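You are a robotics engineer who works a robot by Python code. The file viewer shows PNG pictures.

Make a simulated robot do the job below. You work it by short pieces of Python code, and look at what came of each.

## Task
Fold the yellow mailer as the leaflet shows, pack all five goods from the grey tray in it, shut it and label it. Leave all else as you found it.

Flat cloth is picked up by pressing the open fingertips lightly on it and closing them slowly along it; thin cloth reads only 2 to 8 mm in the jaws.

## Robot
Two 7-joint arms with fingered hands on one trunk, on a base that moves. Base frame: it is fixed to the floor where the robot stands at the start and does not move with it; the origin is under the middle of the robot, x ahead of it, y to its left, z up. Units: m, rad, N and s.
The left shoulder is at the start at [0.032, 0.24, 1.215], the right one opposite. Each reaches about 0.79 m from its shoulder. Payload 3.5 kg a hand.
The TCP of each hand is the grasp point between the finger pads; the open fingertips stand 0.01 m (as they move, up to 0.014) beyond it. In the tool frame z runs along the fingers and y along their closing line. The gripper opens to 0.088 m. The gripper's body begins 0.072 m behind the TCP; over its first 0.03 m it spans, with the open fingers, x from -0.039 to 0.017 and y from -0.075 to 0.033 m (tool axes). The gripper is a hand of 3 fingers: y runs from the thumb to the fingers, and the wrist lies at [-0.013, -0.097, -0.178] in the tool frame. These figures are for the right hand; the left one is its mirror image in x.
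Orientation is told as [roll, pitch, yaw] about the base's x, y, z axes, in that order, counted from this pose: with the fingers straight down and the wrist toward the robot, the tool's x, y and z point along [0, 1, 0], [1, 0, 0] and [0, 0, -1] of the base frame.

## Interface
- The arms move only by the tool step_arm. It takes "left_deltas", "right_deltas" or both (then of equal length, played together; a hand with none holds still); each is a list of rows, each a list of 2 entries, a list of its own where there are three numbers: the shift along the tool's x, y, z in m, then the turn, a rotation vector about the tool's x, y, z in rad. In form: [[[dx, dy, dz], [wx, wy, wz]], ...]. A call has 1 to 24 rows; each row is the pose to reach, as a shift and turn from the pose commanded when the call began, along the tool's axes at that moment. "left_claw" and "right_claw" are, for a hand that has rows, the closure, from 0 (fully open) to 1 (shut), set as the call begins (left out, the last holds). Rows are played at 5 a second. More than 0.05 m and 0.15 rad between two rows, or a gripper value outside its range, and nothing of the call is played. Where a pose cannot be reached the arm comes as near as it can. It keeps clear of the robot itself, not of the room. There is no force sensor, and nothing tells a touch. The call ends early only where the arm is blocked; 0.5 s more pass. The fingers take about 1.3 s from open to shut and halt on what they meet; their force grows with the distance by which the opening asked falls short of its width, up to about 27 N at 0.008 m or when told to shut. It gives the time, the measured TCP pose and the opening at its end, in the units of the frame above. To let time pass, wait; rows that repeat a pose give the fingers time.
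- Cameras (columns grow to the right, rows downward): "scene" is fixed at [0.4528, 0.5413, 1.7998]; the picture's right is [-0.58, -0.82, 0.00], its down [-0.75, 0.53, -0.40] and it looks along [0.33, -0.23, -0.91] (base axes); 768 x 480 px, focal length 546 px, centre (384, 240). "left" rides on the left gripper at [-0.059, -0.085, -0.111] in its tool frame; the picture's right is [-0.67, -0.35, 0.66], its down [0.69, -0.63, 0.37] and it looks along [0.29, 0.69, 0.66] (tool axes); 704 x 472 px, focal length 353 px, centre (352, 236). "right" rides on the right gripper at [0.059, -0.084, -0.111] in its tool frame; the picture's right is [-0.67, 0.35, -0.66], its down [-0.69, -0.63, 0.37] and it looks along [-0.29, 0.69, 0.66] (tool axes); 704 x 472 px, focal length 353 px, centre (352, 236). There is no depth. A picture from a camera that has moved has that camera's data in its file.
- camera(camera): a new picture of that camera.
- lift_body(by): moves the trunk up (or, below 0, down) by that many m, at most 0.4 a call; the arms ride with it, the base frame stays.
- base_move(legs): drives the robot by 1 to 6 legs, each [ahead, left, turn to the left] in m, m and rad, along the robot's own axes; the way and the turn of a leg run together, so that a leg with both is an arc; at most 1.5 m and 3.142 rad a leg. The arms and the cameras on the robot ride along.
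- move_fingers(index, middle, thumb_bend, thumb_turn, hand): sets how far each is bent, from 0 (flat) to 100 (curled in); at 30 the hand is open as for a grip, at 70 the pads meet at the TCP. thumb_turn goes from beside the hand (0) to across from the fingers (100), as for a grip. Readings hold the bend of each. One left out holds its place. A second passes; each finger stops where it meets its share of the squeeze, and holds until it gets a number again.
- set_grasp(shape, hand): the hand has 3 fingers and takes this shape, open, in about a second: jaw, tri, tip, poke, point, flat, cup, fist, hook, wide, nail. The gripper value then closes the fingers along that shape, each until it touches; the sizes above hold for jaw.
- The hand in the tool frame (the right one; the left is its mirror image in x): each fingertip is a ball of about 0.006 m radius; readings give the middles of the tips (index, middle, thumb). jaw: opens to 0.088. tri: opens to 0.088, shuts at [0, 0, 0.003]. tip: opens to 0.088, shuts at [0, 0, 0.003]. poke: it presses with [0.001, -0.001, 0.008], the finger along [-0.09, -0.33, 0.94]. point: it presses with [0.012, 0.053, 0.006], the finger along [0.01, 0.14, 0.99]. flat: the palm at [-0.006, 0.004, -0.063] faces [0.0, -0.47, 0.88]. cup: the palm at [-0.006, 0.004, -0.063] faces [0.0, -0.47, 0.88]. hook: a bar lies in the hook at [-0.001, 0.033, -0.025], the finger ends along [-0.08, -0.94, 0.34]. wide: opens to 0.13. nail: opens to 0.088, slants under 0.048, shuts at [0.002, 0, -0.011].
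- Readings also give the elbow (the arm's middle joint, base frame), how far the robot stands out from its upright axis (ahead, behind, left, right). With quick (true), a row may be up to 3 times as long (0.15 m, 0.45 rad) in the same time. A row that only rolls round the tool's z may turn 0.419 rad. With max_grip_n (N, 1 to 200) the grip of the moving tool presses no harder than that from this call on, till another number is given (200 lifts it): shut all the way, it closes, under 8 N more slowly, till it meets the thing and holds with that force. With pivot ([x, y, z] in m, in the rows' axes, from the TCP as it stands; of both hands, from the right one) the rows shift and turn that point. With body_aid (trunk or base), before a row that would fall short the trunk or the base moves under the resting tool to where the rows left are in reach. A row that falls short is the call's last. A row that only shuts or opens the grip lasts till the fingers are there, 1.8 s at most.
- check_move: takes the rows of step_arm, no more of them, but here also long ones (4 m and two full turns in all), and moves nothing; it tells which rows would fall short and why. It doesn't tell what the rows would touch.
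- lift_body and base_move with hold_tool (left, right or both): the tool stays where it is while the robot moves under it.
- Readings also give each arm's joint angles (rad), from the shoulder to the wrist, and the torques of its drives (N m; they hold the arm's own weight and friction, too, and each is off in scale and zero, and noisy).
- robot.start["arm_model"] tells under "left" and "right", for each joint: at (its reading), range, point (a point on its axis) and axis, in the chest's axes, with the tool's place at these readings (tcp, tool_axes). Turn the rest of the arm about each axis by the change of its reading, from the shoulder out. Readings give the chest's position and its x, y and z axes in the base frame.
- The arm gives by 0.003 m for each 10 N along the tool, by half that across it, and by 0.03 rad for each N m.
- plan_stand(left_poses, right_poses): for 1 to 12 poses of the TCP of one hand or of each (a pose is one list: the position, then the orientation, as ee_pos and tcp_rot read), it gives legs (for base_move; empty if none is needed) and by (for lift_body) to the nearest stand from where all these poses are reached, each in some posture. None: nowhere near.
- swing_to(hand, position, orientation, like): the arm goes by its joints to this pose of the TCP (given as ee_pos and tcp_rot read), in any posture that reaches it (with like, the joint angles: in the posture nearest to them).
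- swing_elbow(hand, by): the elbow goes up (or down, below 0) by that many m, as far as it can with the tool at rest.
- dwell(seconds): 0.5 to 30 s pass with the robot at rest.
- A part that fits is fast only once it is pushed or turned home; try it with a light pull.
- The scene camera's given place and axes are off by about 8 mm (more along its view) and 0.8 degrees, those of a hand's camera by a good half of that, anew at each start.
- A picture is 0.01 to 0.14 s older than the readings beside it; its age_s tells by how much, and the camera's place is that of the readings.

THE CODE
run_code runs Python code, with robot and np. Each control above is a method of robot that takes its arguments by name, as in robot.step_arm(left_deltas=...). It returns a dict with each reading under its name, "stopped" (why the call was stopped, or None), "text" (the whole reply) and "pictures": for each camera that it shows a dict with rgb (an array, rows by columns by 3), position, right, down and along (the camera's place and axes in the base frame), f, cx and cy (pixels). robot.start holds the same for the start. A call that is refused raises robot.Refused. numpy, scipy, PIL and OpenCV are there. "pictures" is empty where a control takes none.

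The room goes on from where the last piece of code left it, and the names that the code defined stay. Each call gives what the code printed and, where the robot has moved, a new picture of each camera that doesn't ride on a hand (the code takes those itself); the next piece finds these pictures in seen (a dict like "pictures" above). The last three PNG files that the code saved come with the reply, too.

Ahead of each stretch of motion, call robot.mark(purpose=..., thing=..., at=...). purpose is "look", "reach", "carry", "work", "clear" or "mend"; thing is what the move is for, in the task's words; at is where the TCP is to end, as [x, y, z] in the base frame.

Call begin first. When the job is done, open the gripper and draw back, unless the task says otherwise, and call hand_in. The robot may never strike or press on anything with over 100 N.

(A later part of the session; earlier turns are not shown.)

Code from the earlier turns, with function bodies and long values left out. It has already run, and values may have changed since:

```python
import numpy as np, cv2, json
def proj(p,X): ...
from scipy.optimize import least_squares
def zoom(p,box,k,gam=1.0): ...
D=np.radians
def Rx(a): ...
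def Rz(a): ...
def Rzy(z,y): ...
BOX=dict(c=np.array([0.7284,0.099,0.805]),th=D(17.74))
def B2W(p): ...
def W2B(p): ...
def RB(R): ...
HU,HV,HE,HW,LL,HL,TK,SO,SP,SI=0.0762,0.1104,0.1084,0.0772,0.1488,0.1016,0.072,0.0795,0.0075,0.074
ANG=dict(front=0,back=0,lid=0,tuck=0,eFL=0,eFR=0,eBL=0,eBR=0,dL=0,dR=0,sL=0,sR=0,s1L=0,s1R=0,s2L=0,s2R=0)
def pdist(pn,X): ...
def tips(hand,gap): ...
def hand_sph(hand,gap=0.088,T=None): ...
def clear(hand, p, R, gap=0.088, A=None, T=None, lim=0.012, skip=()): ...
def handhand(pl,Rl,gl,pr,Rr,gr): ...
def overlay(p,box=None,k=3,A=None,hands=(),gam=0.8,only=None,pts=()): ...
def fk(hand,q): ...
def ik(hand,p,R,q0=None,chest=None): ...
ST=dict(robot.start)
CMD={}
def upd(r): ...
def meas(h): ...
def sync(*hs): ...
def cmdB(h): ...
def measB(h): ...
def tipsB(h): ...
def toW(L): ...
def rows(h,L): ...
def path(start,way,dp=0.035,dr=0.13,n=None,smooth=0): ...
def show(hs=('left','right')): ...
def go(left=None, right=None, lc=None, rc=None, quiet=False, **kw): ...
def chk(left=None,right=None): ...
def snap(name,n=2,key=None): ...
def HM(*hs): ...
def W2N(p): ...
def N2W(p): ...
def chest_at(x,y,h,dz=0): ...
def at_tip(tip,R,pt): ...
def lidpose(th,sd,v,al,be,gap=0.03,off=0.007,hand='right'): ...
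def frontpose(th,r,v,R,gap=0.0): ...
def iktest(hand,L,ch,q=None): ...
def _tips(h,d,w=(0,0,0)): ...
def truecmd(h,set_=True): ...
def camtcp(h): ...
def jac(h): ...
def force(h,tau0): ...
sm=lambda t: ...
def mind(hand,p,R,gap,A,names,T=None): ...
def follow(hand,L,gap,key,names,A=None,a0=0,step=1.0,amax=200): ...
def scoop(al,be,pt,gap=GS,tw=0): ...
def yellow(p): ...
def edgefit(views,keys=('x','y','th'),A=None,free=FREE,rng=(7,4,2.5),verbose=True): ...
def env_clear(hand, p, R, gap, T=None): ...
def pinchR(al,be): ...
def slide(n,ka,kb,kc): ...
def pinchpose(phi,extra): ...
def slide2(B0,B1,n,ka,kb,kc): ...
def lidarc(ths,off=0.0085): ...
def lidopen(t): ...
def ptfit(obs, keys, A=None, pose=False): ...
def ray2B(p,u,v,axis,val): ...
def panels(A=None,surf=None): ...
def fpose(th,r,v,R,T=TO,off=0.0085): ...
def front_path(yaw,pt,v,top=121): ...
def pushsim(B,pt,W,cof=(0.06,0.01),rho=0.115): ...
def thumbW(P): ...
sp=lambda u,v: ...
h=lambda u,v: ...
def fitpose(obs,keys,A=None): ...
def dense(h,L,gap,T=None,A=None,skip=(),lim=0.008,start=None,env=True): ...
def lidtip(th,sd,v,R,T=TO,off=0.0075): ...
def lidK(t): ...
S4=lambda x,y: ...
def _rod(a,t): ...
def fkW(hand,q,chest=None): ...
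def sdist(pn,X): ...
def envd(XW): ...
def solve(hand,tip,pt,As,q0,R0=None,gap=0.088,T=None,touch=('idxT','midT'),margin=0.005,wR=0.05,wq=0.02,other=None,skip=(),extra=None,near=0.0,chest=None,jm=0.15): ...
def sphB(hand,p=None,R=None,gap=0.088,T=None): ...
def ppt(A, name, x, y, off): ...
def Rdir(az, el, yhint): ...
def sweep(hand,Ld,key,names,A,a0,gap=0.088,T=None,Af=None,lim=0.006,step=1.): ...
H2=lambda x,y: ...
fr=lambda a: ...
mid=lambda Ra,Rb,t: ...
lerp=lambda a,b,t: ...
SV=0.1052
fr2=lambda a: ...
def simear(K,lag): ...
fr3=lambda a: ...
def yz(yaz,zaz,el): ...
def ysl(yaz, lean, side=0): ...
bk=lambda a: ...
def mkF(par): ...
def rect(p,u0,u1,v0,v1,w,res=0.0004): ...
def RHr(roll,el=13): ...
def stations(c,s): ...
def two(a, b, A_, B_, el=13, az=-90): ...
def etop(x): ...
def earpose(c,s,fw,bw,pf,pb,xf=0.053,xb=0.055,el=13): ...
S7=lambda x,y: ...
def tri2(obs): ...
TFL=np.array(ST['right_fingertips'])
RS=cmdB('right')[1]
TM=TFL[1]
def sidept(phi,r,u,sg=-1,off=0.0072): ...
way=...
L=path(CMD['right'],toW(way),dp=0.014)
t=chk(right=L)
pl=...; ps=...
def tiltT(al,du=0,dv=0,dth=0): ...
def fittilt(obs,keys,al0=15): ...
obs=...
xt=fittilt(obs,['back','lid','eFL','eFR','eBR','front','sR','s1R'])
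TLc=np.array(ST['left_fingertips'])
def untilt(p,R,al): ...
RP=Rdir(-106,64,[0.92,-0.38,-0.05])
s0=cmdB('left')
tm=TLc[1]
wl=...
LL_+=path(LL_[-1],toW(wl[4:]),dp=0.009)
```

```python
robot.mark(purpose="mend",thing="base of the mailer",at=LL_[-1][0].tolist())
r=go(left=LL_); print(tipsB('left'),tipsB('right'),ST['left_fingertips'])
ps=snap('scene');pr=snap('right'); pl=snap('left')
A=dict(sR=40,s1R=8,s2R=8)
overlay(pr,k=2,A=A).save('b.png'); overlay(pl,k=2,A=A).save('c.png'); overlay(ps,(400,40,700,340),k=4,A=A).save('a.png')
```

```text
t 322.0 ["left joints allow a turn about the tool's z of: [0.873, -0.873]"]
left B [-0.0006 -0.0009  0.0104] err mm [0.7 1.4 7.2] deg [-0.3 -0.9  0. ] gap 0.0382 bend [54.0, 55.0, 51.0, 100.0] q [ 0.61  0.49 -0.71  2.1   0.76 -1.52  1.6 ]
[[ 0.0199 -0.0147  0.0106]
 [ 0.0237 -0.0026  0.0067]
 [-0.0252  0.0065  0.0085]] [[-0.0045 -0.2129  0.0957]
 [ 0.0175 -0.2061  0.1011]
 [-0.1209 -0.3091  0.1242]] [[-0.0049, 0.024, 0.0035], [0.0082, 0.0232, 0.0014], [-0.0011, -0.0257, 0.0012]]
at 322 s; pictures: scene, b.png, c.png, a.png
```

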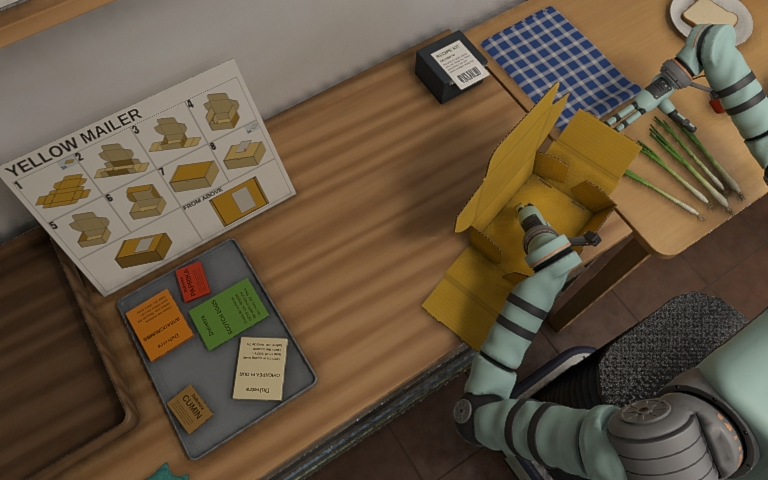

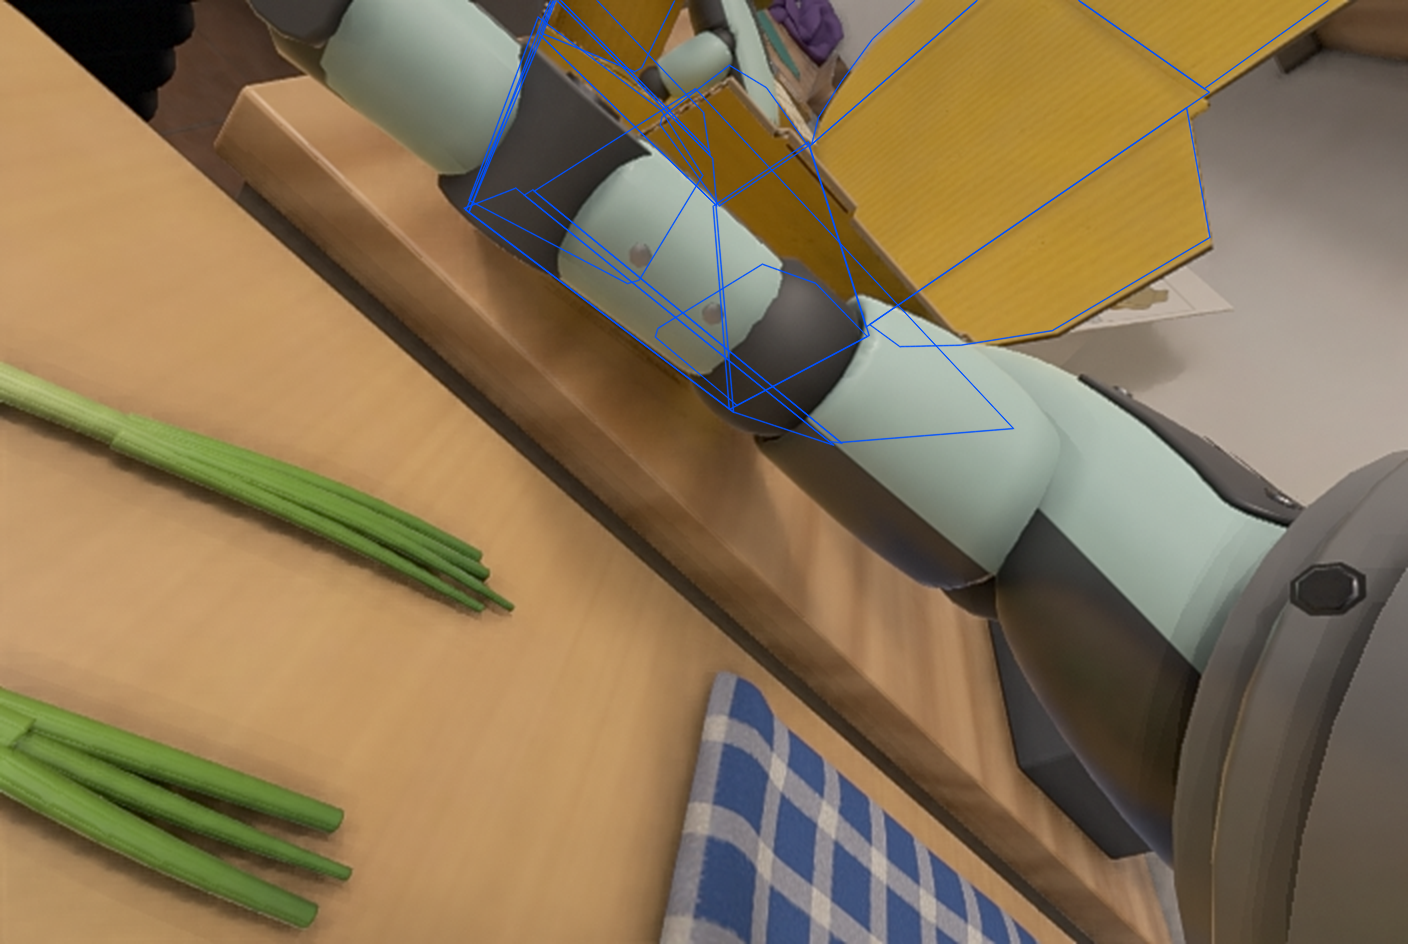

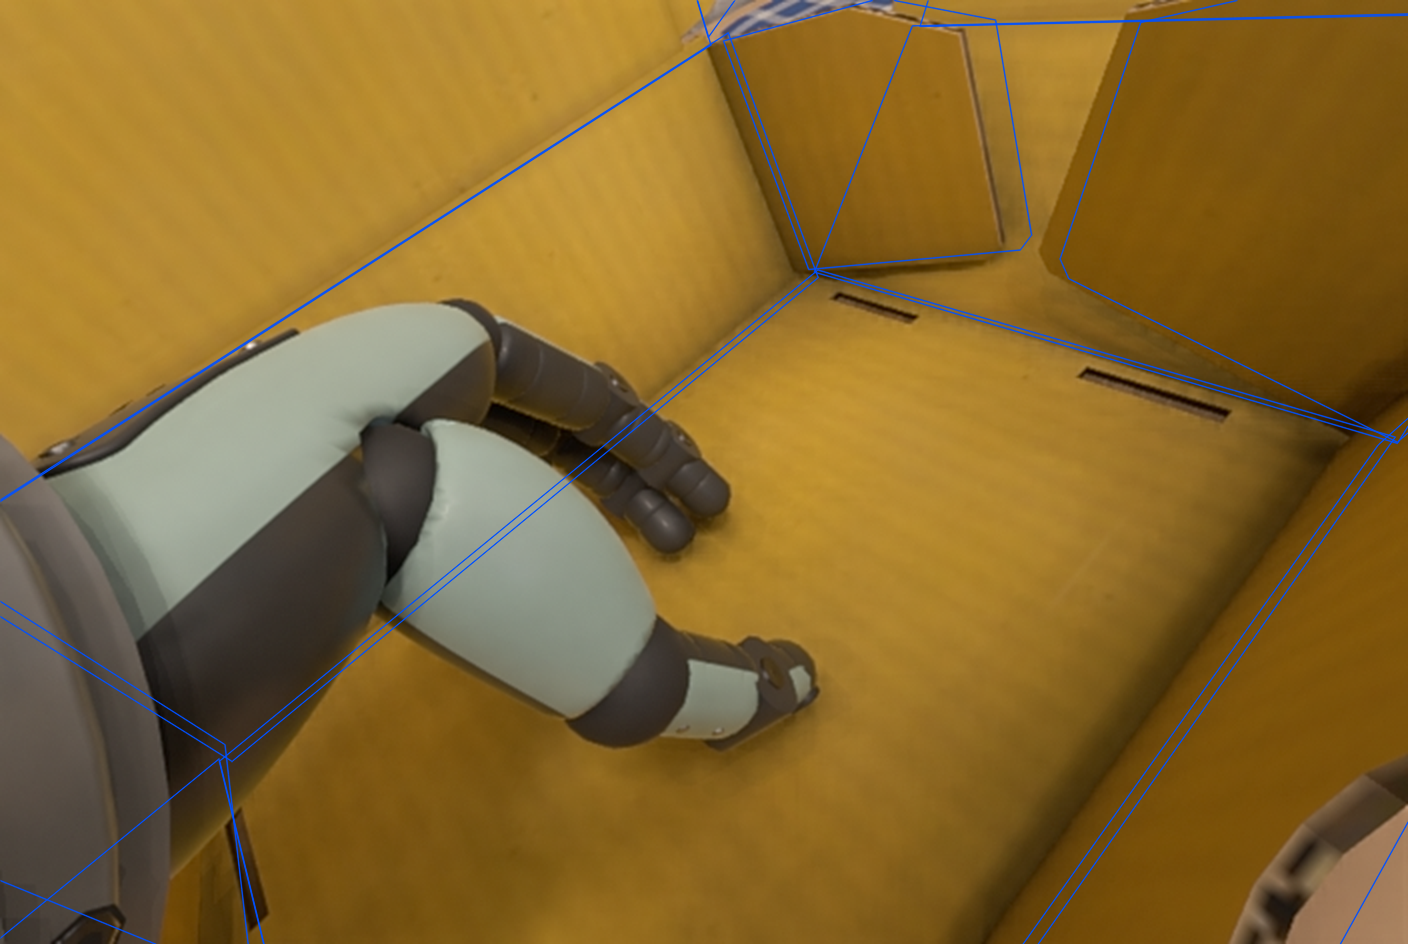

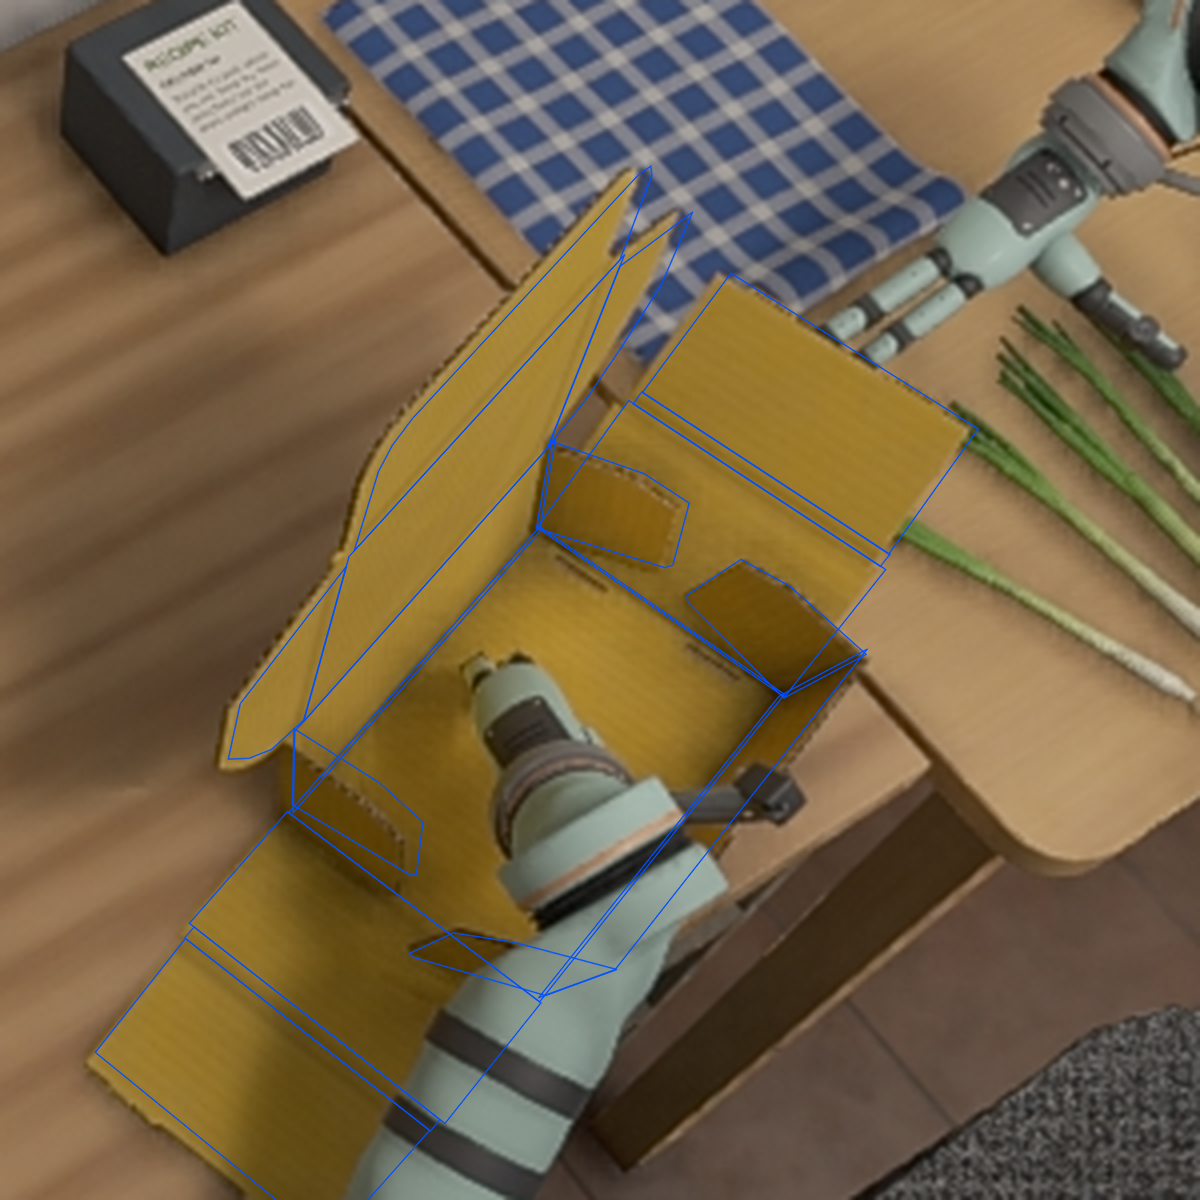

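```python
obs=[(ps,'base',(.054,-SV),S4(557,556)),(ps,'base',(.026,-SV),S4(606,589)),(ps,'base',(-.026,-SV),S4(687,646)),(ps,'base',(-.054,-SV),S4(739,679)),(ps,'s2R',(SI,.070),S4(718,275)),(ps,'s2R',(SI,-.070),S4(968,433)),(ps,'sR',(SO,.077),S4(616,401)),(ps,'sR',(SO,-.077),S4(879,573)),(ps,'s2L',(SI,.070),S4(86,1062)),(ps,'sL',(SO,.077),S4(185,927)),
(pl,'base',(.054,-SV),H2(835,296)),(pl,'base',(.026,-SV),H2(915,319)),(pl,'base',(-.026,-SV),H2(1083,373)),(pl,'base',(-.054,-SV),H2(1229,415)),(pl,'base',(.054,SV),H2(233,815)),(pl,'base',(.026,SV),H2(260,922)),
(pl,'eBR',(.0725,.060),H2(960,32)),(pl,'eBR',(0,.076),H2(708,45)),(pl,'eFR',(.0725,.060),H2(1128,14)),(pl,'eFR',(.0725,.008),H2(1040,250)),(ps,'front',(HW,-HE),S4(863,655)),(ps,'dR',(.068,.117),S4(677,212)),(pr,'dR',(.068,.117),H2(1211,243)),(pr,'s2R',(SI,-.070),H2(731,82)),(ps,'eBL',(.0725,.060),S4(404,842)),(ps,'eBL',(.0725,.008),S4(402,887)),(ps,'eFL',(.0725,.008),S4(414,955))]
ANG.update(sR=40,s1R=16,s2R=0,sL=2)
fitpose(obs,['back','lid','eFR','eBR','eBL','eFL','front','sR','s1R','sL'])
print(tipsB('left'),tipsB('right'))
overlay(pr,k=2).save('b.png'); overlay(pl,k=2).save('c.png'); overlay(ps,(400,40,700,340),k=4).save('a.png')
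```

```text
{'back': 79.9, 'lid': 7.3, 'eFR': 87.7, 'eBR': 79.0, 'eBL': 85.7, 'eFL': 62.7, 'front': 72.9, 'sR': 43.0, 's1R': 13.3, 'sL': -1.4, 'du': 2.7, 'dv': 3.5, 'dth': 0.5} res [ 0.6  0.7 -1.1 -0.4  0.  -0.5 -2.2 -1.2 -0.4 -0.6 -0.7 -1.8  0.   0.1 -1.5 -1.4  1.  -0.4 -1.   0.8  2.1  0.8 -0.1  0.6  3.   0.9 -1.3  0.3  1.8
  0.9  1.5 -1.1  0.6  0.6 -1.5  1.1  0.8  0.2  0.2  1.   0.3 -0.2 -0.3 -0.3 -0.8 -0.1 -1.9 -0.6  0.3 -1.7 -0.8  0.7 -2.4 -0.2]
bench frame [0.1145 0.1674 0.0018] 16.668708719850457
[[ 0.017  -0.0184  0.0106]
 [ 0.0209 -0.0063  0.0067]
 [-0.0279  0.0032  0.0085]] [[-0.0092 -0.2164  0.0957]
 [ 0.0129 -0.2097  0.1011]
 [-0.1264 -0.3115  0.1242]]
at 322 s; pictures: b.png, c.png, a.png
```

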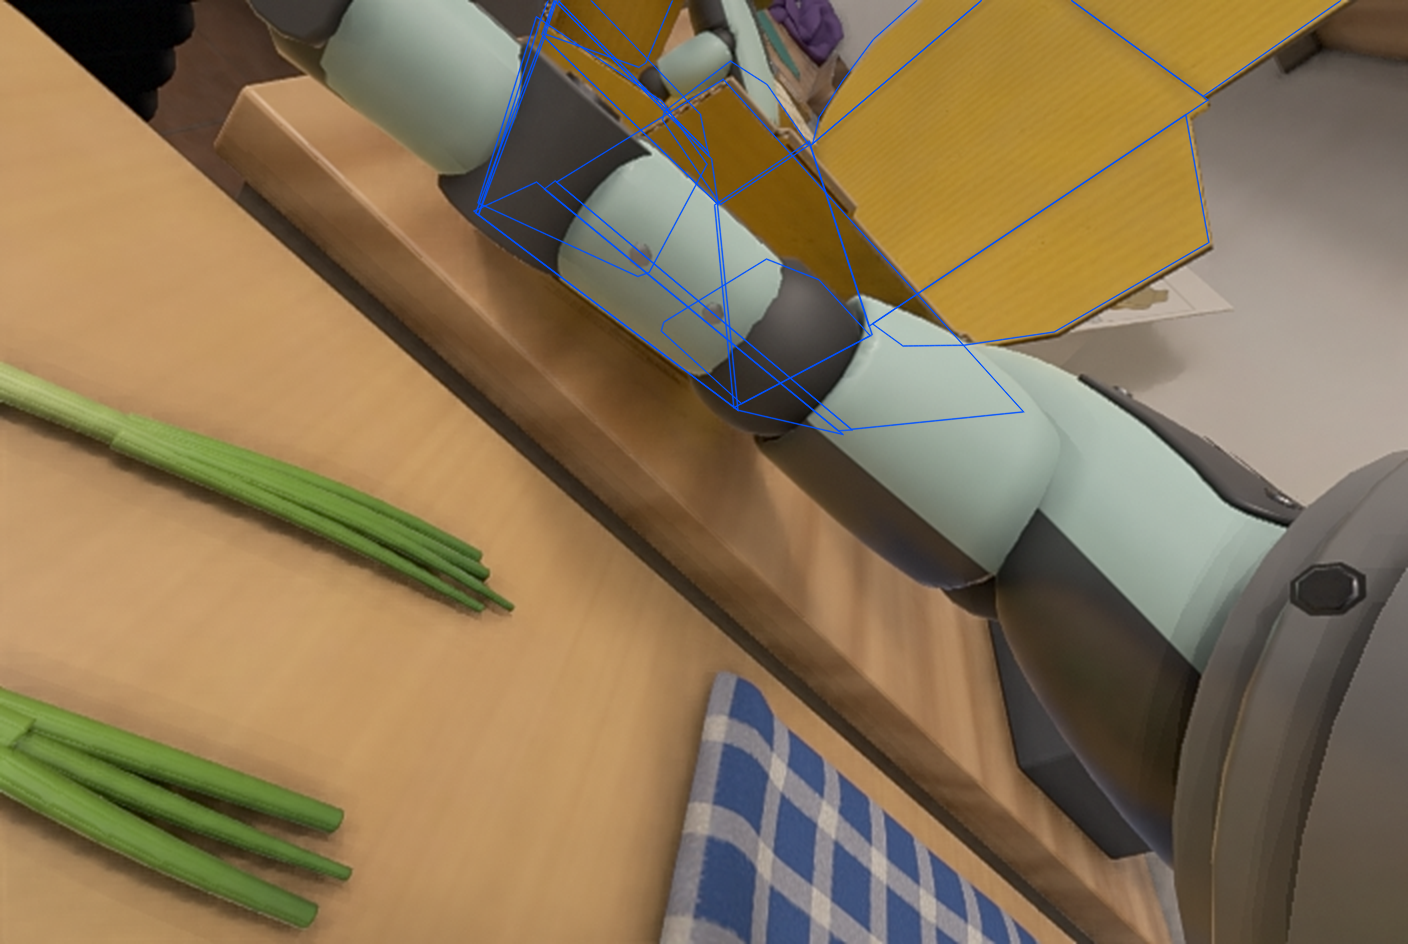

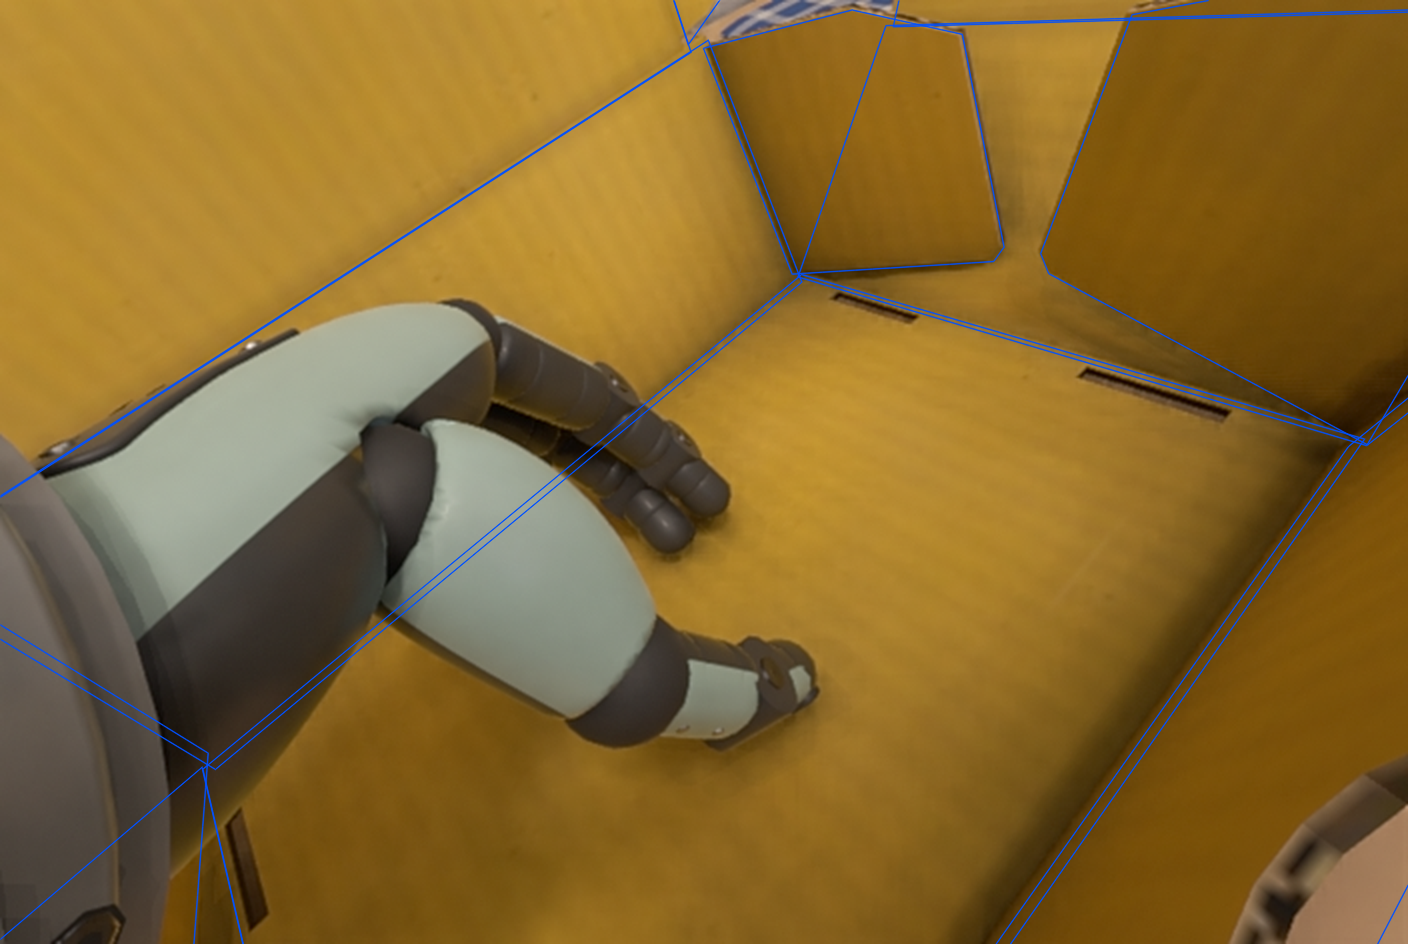

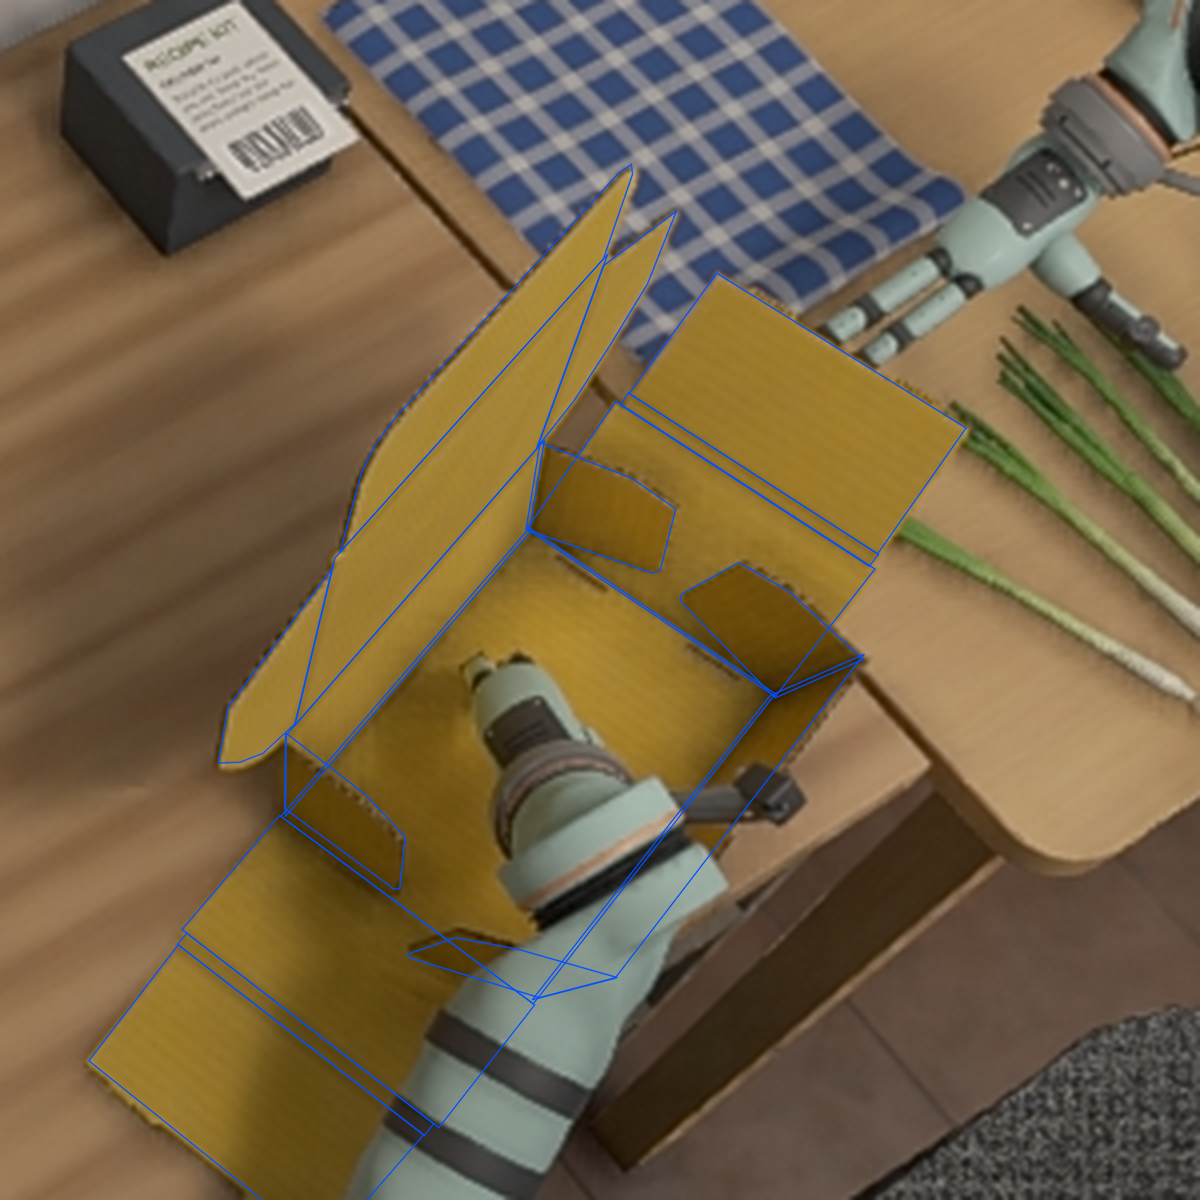

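```python
ANG.update(sL=0); truecmd('right')
G=0.056; TR=tips('right',G); TRm=TR[:2].mean(0)
def sideA(ph,be,sd='R'): return {'s'+sd:ph,'s1'+sd:be*0.75 if be<100 else min(90,75+(be-100)*0.5),'s2'+sd:be-(be*0.75 if be<100 else min(90,75+(be-100)*0.5))}
KR=[]
for ph,be,s,ya,ln in [(62,15,0.046,76,26),(76,17,0.048,82,26),(88,20,0.050,86,24),(91,36,0.052,88,22),(91,52,0.053,89,19),(91,68,0.054,90,16)]:
    A=sideA(ph,be); p,R=at_tip(TRm,ysl(ya,ln),ppt(A,'s2R',s,0.0,0.006)); KR.append((p,R))
    print(ph,be,np.round(p+TR@R.T,3).tolist(),clear('right',p,R,G,A,lim=0.012),handhand(*measB('left'),0.036,p,R,G), ik('right',B2W(p),RB(R))[1]<1e-3)
    print('   panel-left hand',clear('left',*measB('left'),A=A,T=ST['left_fingertips'],lim=0.02,skip=('base',)))
s0=cmdB('right')
# first leg: the fingers curl from flat to half open in about 1.5 s
La=path(s0,[KR[0]],n=9)
for i,(p,R) in enumerate(La):
    out=[]
    for dur in (1.0,1.5,2.0):
        f=min(1,(i+1)*0.2/dur); Tm=np.array([[-0.0095,0.089,-0.0162],[-0.0095,0.07,-0.0105],[-0.0095,0.05,0.003],[-0.0095,0.034,0.003]]); tm_=np.array([np.interp(f*45,[0,14,30,45],Tm[:,k]) for k in range(3)])
        x=p+R@tm_; out.append('r%.3f a%.0f'%(np.hypot(x[1]+HV,x[2]),np.degrees(np.arctan2(x[2],-x[1]-HV))))
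    print(i,out)
L=toW(La)+path(toW(La)[-1],toW(KR[1:]),dp=0.014,dr=0.1); print(len(L),chk(right=L))
```

```text
right cmd fix mm [0.6 0.3 1.4] deg [ 0.16 -0.1  -0.05]
62 15 [[-0.007, -0.165, 0.119], [0.007, -0.169, 0.119], [-0.017, -0.226, 0.09]] {'s2R': ('idx', 1)} ('idx', 'idxT', 163) True
   panel-left hand {}
76 17 [[-0.007, -0.133, 0.131], [0.007, -0.135, 0.131], [-0.011, -0.195, 0.102]] {'s2R': ('idxT', 1)} ('idx', 'midT', 139) True
   panel-left hand {}
88 20 [[-0.007, -0.102, 0.135], [0.007, -0.103, 0.135], [-0.007, -0.165, 0.108]] {'s2R': ('idxT', 2)} ('idx', 'midT', 112) True
   panel-left hand {}
91 36 [[-0.007, -0.079, 0.13], [0.007, -0.08, 0.13], [-0.004, -0.143, 0.106]] {'s2R': ('idxT', 2)} ('idx', 'midT', 90) True
   panel-left hand {}
91 52 [[-0.007, -0.066, 0.121], [0.007, -0.066, 0.121], [-0.003, -0.131, 0.1]] {'s2R': ('idxT', 2)} ('idx', 'midT', 74) True
   panel-left hand {}
91 68 [[-0.007, -0.055, 0.108], [0.007, -0.055, 0.108], [-0.002, -0.121, 0.09]] {'s2R': ('idxT', 2)} ('idx', 'midT', 58) True
   panel-left hand {}
0 ['r0.140 a41', 'r0.139 a43', 'r0.139 a44']
1 ['r0.139 a41', 'r0.139 a45', 'r0.138 a46']
2 ['r0.136 a41', 'r0.137 a46', 'r0.138 a49']
3 ['r0.135 a42', 'r0.134 a48', 'r0.136 a51']
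4 ['r0.136 a43', 'r0.130 a49', 'r0.134 a54']
5 ['r0.134 a48', 'r0.131 a52', 'r0.131 a57']
6 ['r0.132 a53', 'r0.132 a55', 'r0.130 a59']
7 ['r0.132 a59', 'r0.132 a59', 'r0.131 a63']
8 ['r0.133 a64', 'r0.133 a64', 'r0.133 a66']
18 every row is in reach
right fingertips at the last pose, as now bent (base frame): [[0.649, 0.005, 0.947], [0.663, 0.022, 0.956], [0.602, -0.14, 0.965]]
at 322 s; pictures: scene
```

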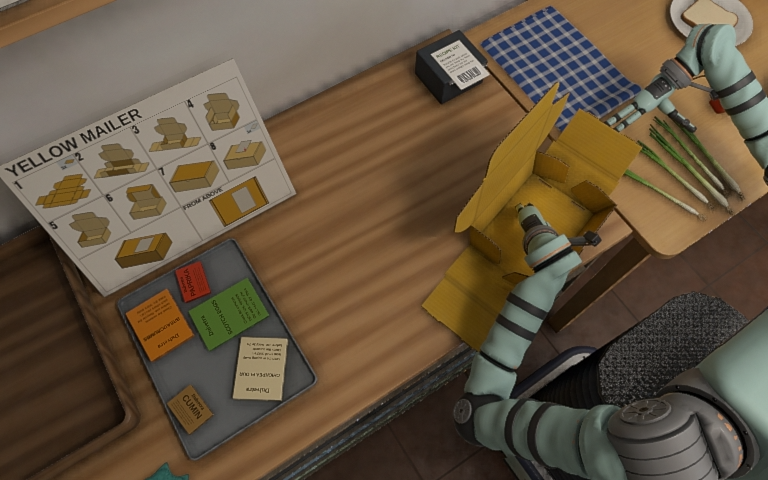

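```python
import inspect
ps=snap('scene',3); pl=snap('left'); pr=snap('right')
overlay(ps,(400,40,700,340),4,hands=HM()).save('a.png'); zoom(pl,(0,0,704,472),2).save('b.png'); zoom(pr,(0,0,704,472),2).save('c.png')
show()
```

```text
left B [-0.0034 -0.0044  0.0104] err mm [0.7 1.4 7.2] deg [-0.3 -0.9  0. ] gap 0.0382 bend [54.0, 55.0, 51.0, 100.0] q [ 0.61  0.49 -0.71  2.1   0.76 -1.52  1.6 ]
right B [-0.0241 -0.2912  0.0582] err mm [-0.9 -0.7  1.3] deg [-0.3  0.   0.1] gap 0.1389 bend [0.0, 0.0, 3.0, 0.0] q [ 0.68  0.7   0.05  1.46  2.27 -2.15 -0.42]
at 322 s; pictures: a.png, b.png, c.png
```

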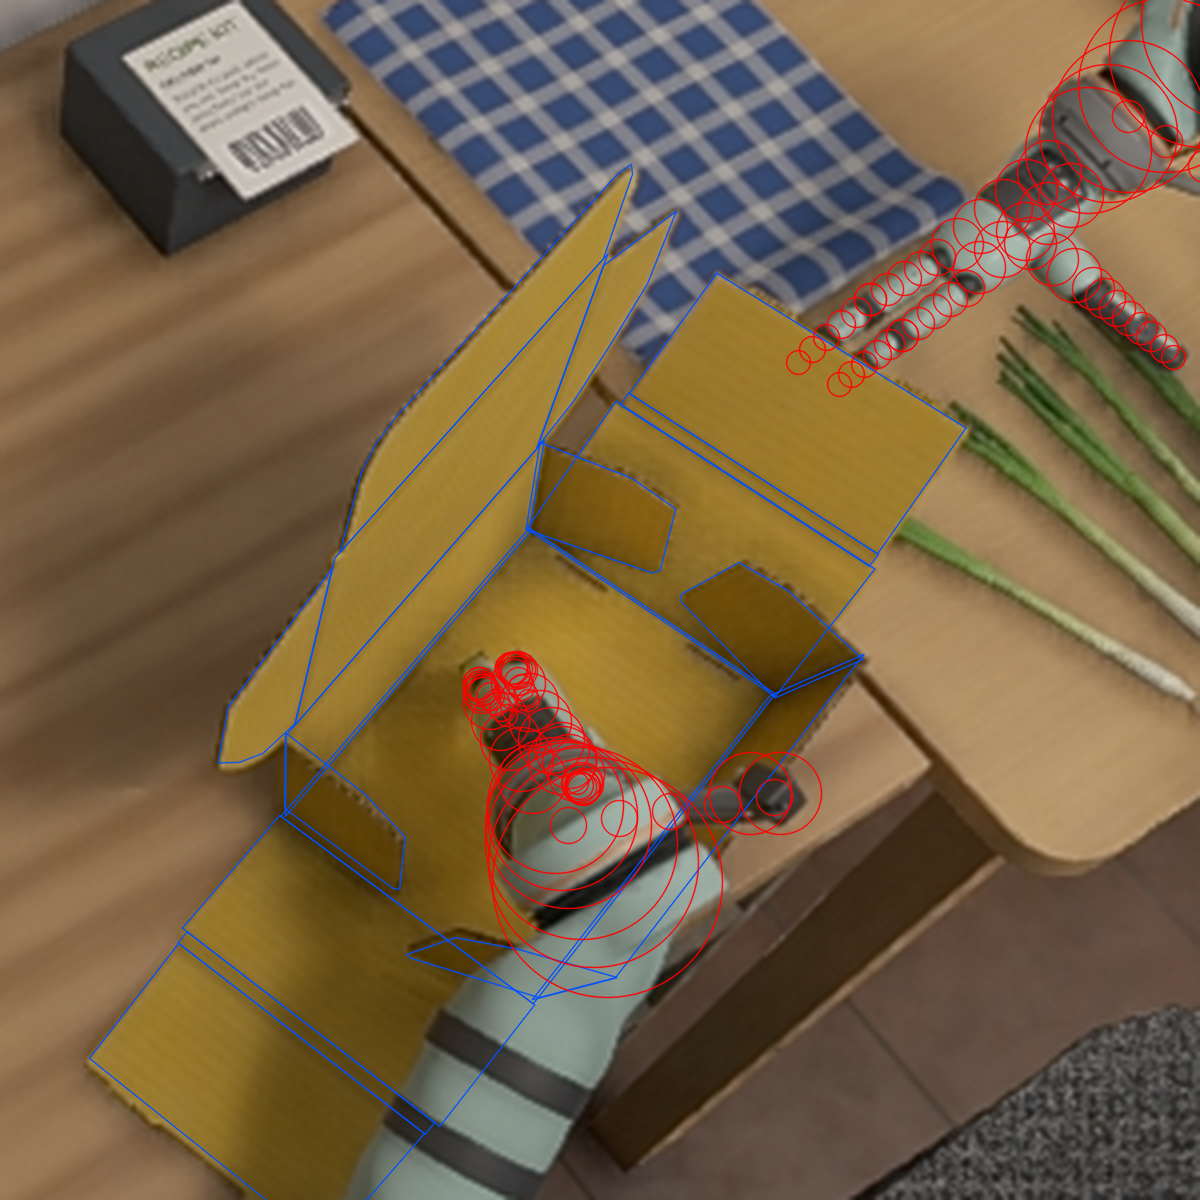

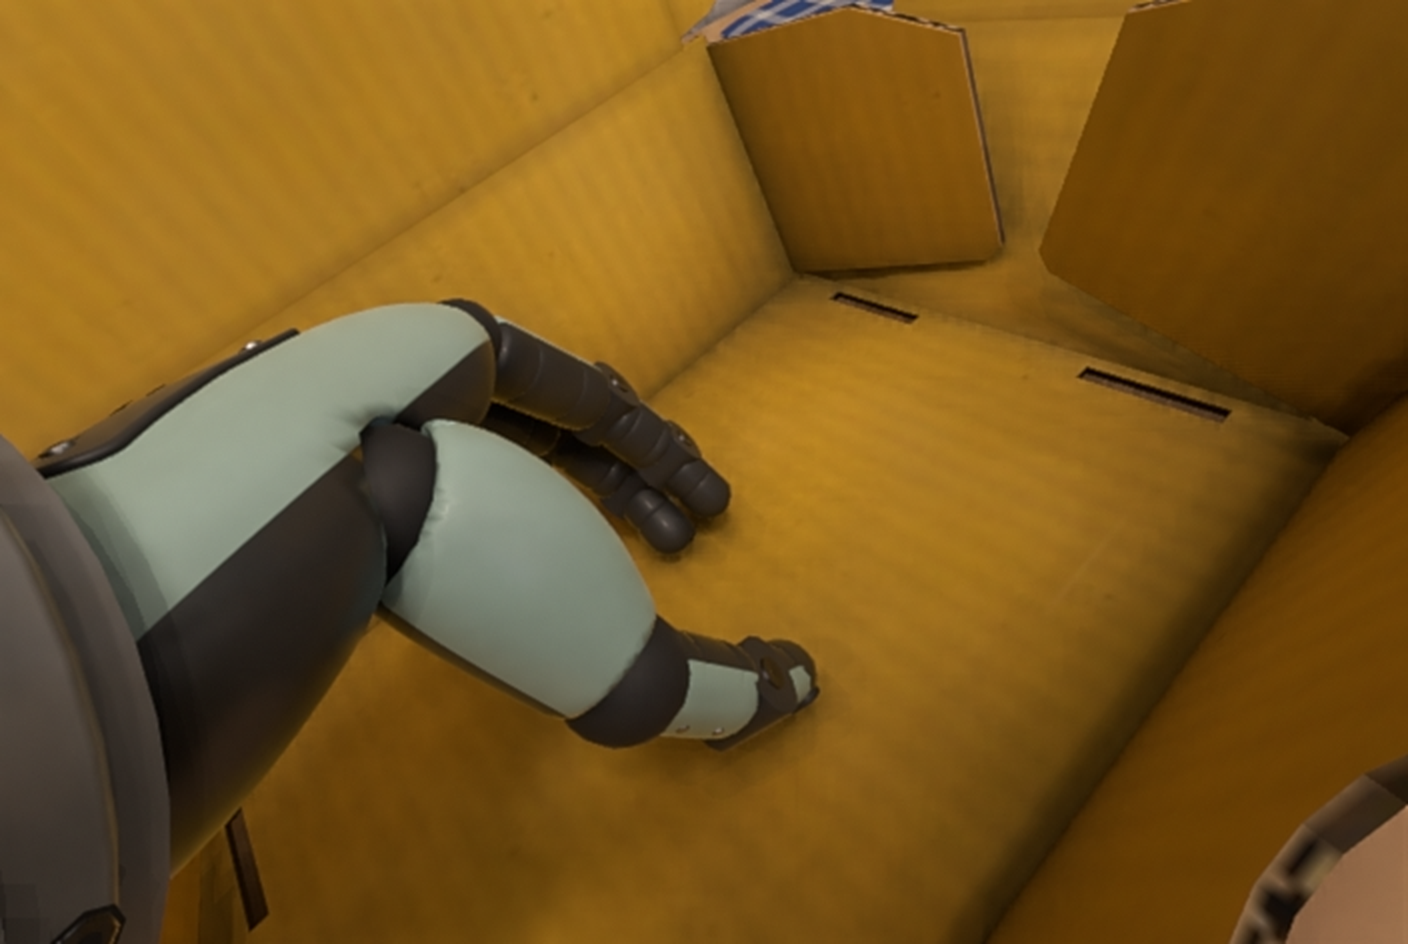

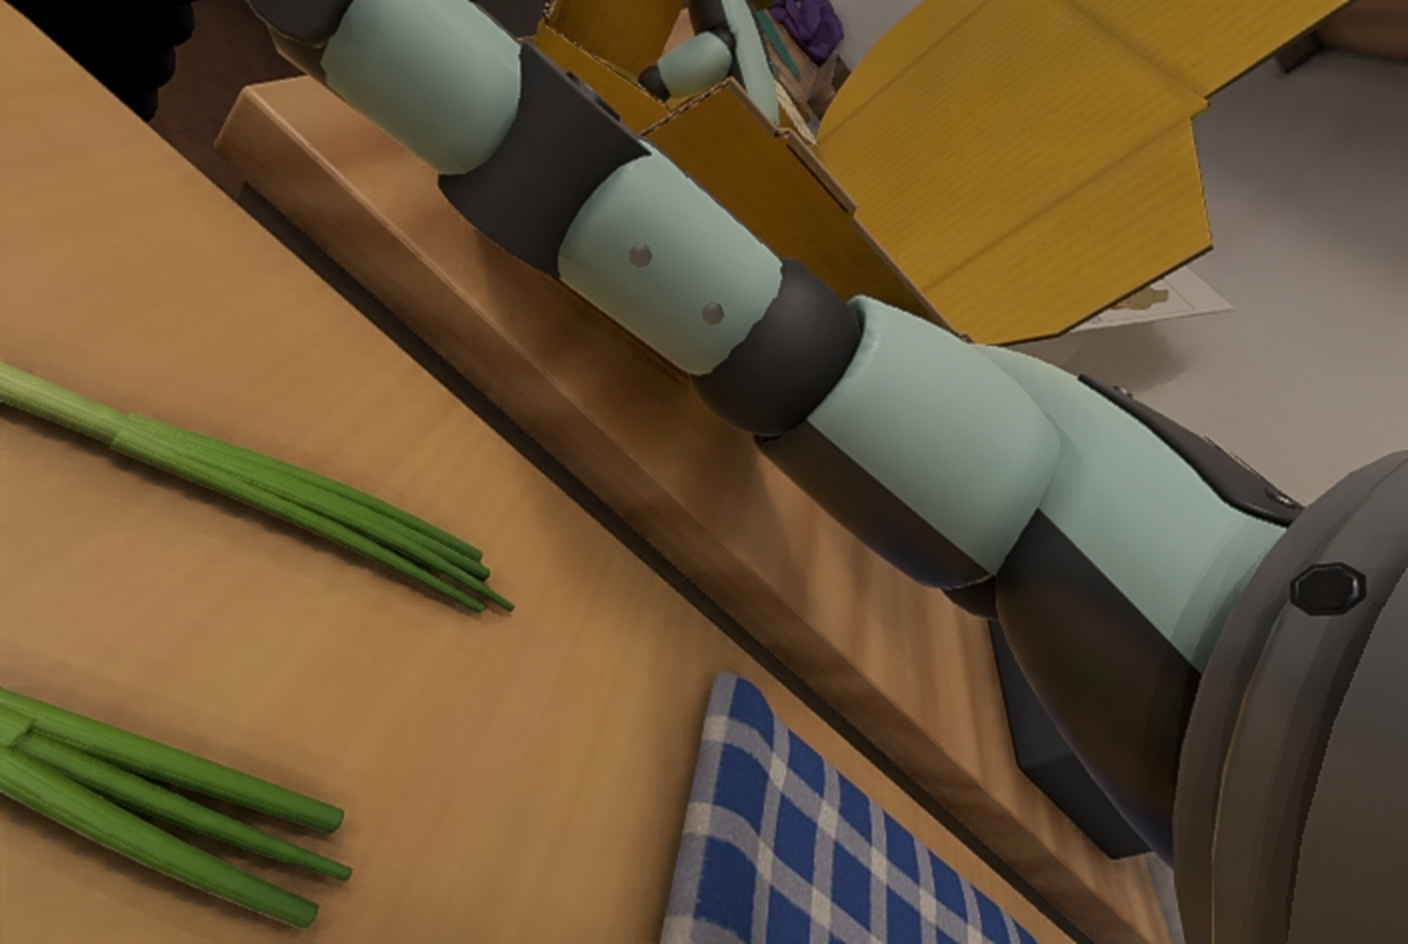

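```python
robot.mark(purpose="work",thing="right side wall of the mailer",at=L[-1][0].tolist())
LR=list(L)
go(right=LR[:9],rc=0.36)
ps=snap('scene',3); pl=snap('left'); pr=snap('right')
print(tipsB('right'))
overlay(ps,(400,40,700,340),4,hands=HM()).save('a.png'); zoom(pl,(0,0,704,472),2).save('b.png'); zoom(pr,(0,0,704,472),2).save('c.png')
```

```text
t 325.2 ["right joints allow a turn about the tool's z of: [2.618, -0.698]"]
right B [-0.0099 -0.1971  0.1037] err mm [-0.1  0.1 -3.2] deg [-0.1 -0.1  0.1] gap 0.0563 bend [44.0, 44.0, 44.0, 99.0] q [ 0.72  0.57  0.03  1.56  2.37 -2.05 -0.35]
[[-0.0073 -0.1648  0.116 ]
 [ 0.0063 -0.1687  0.116 ]
 [-0.0166 -0.2259  0.0853]]
at 325 s; pictures: scene, a.png, b.png, c.png
```

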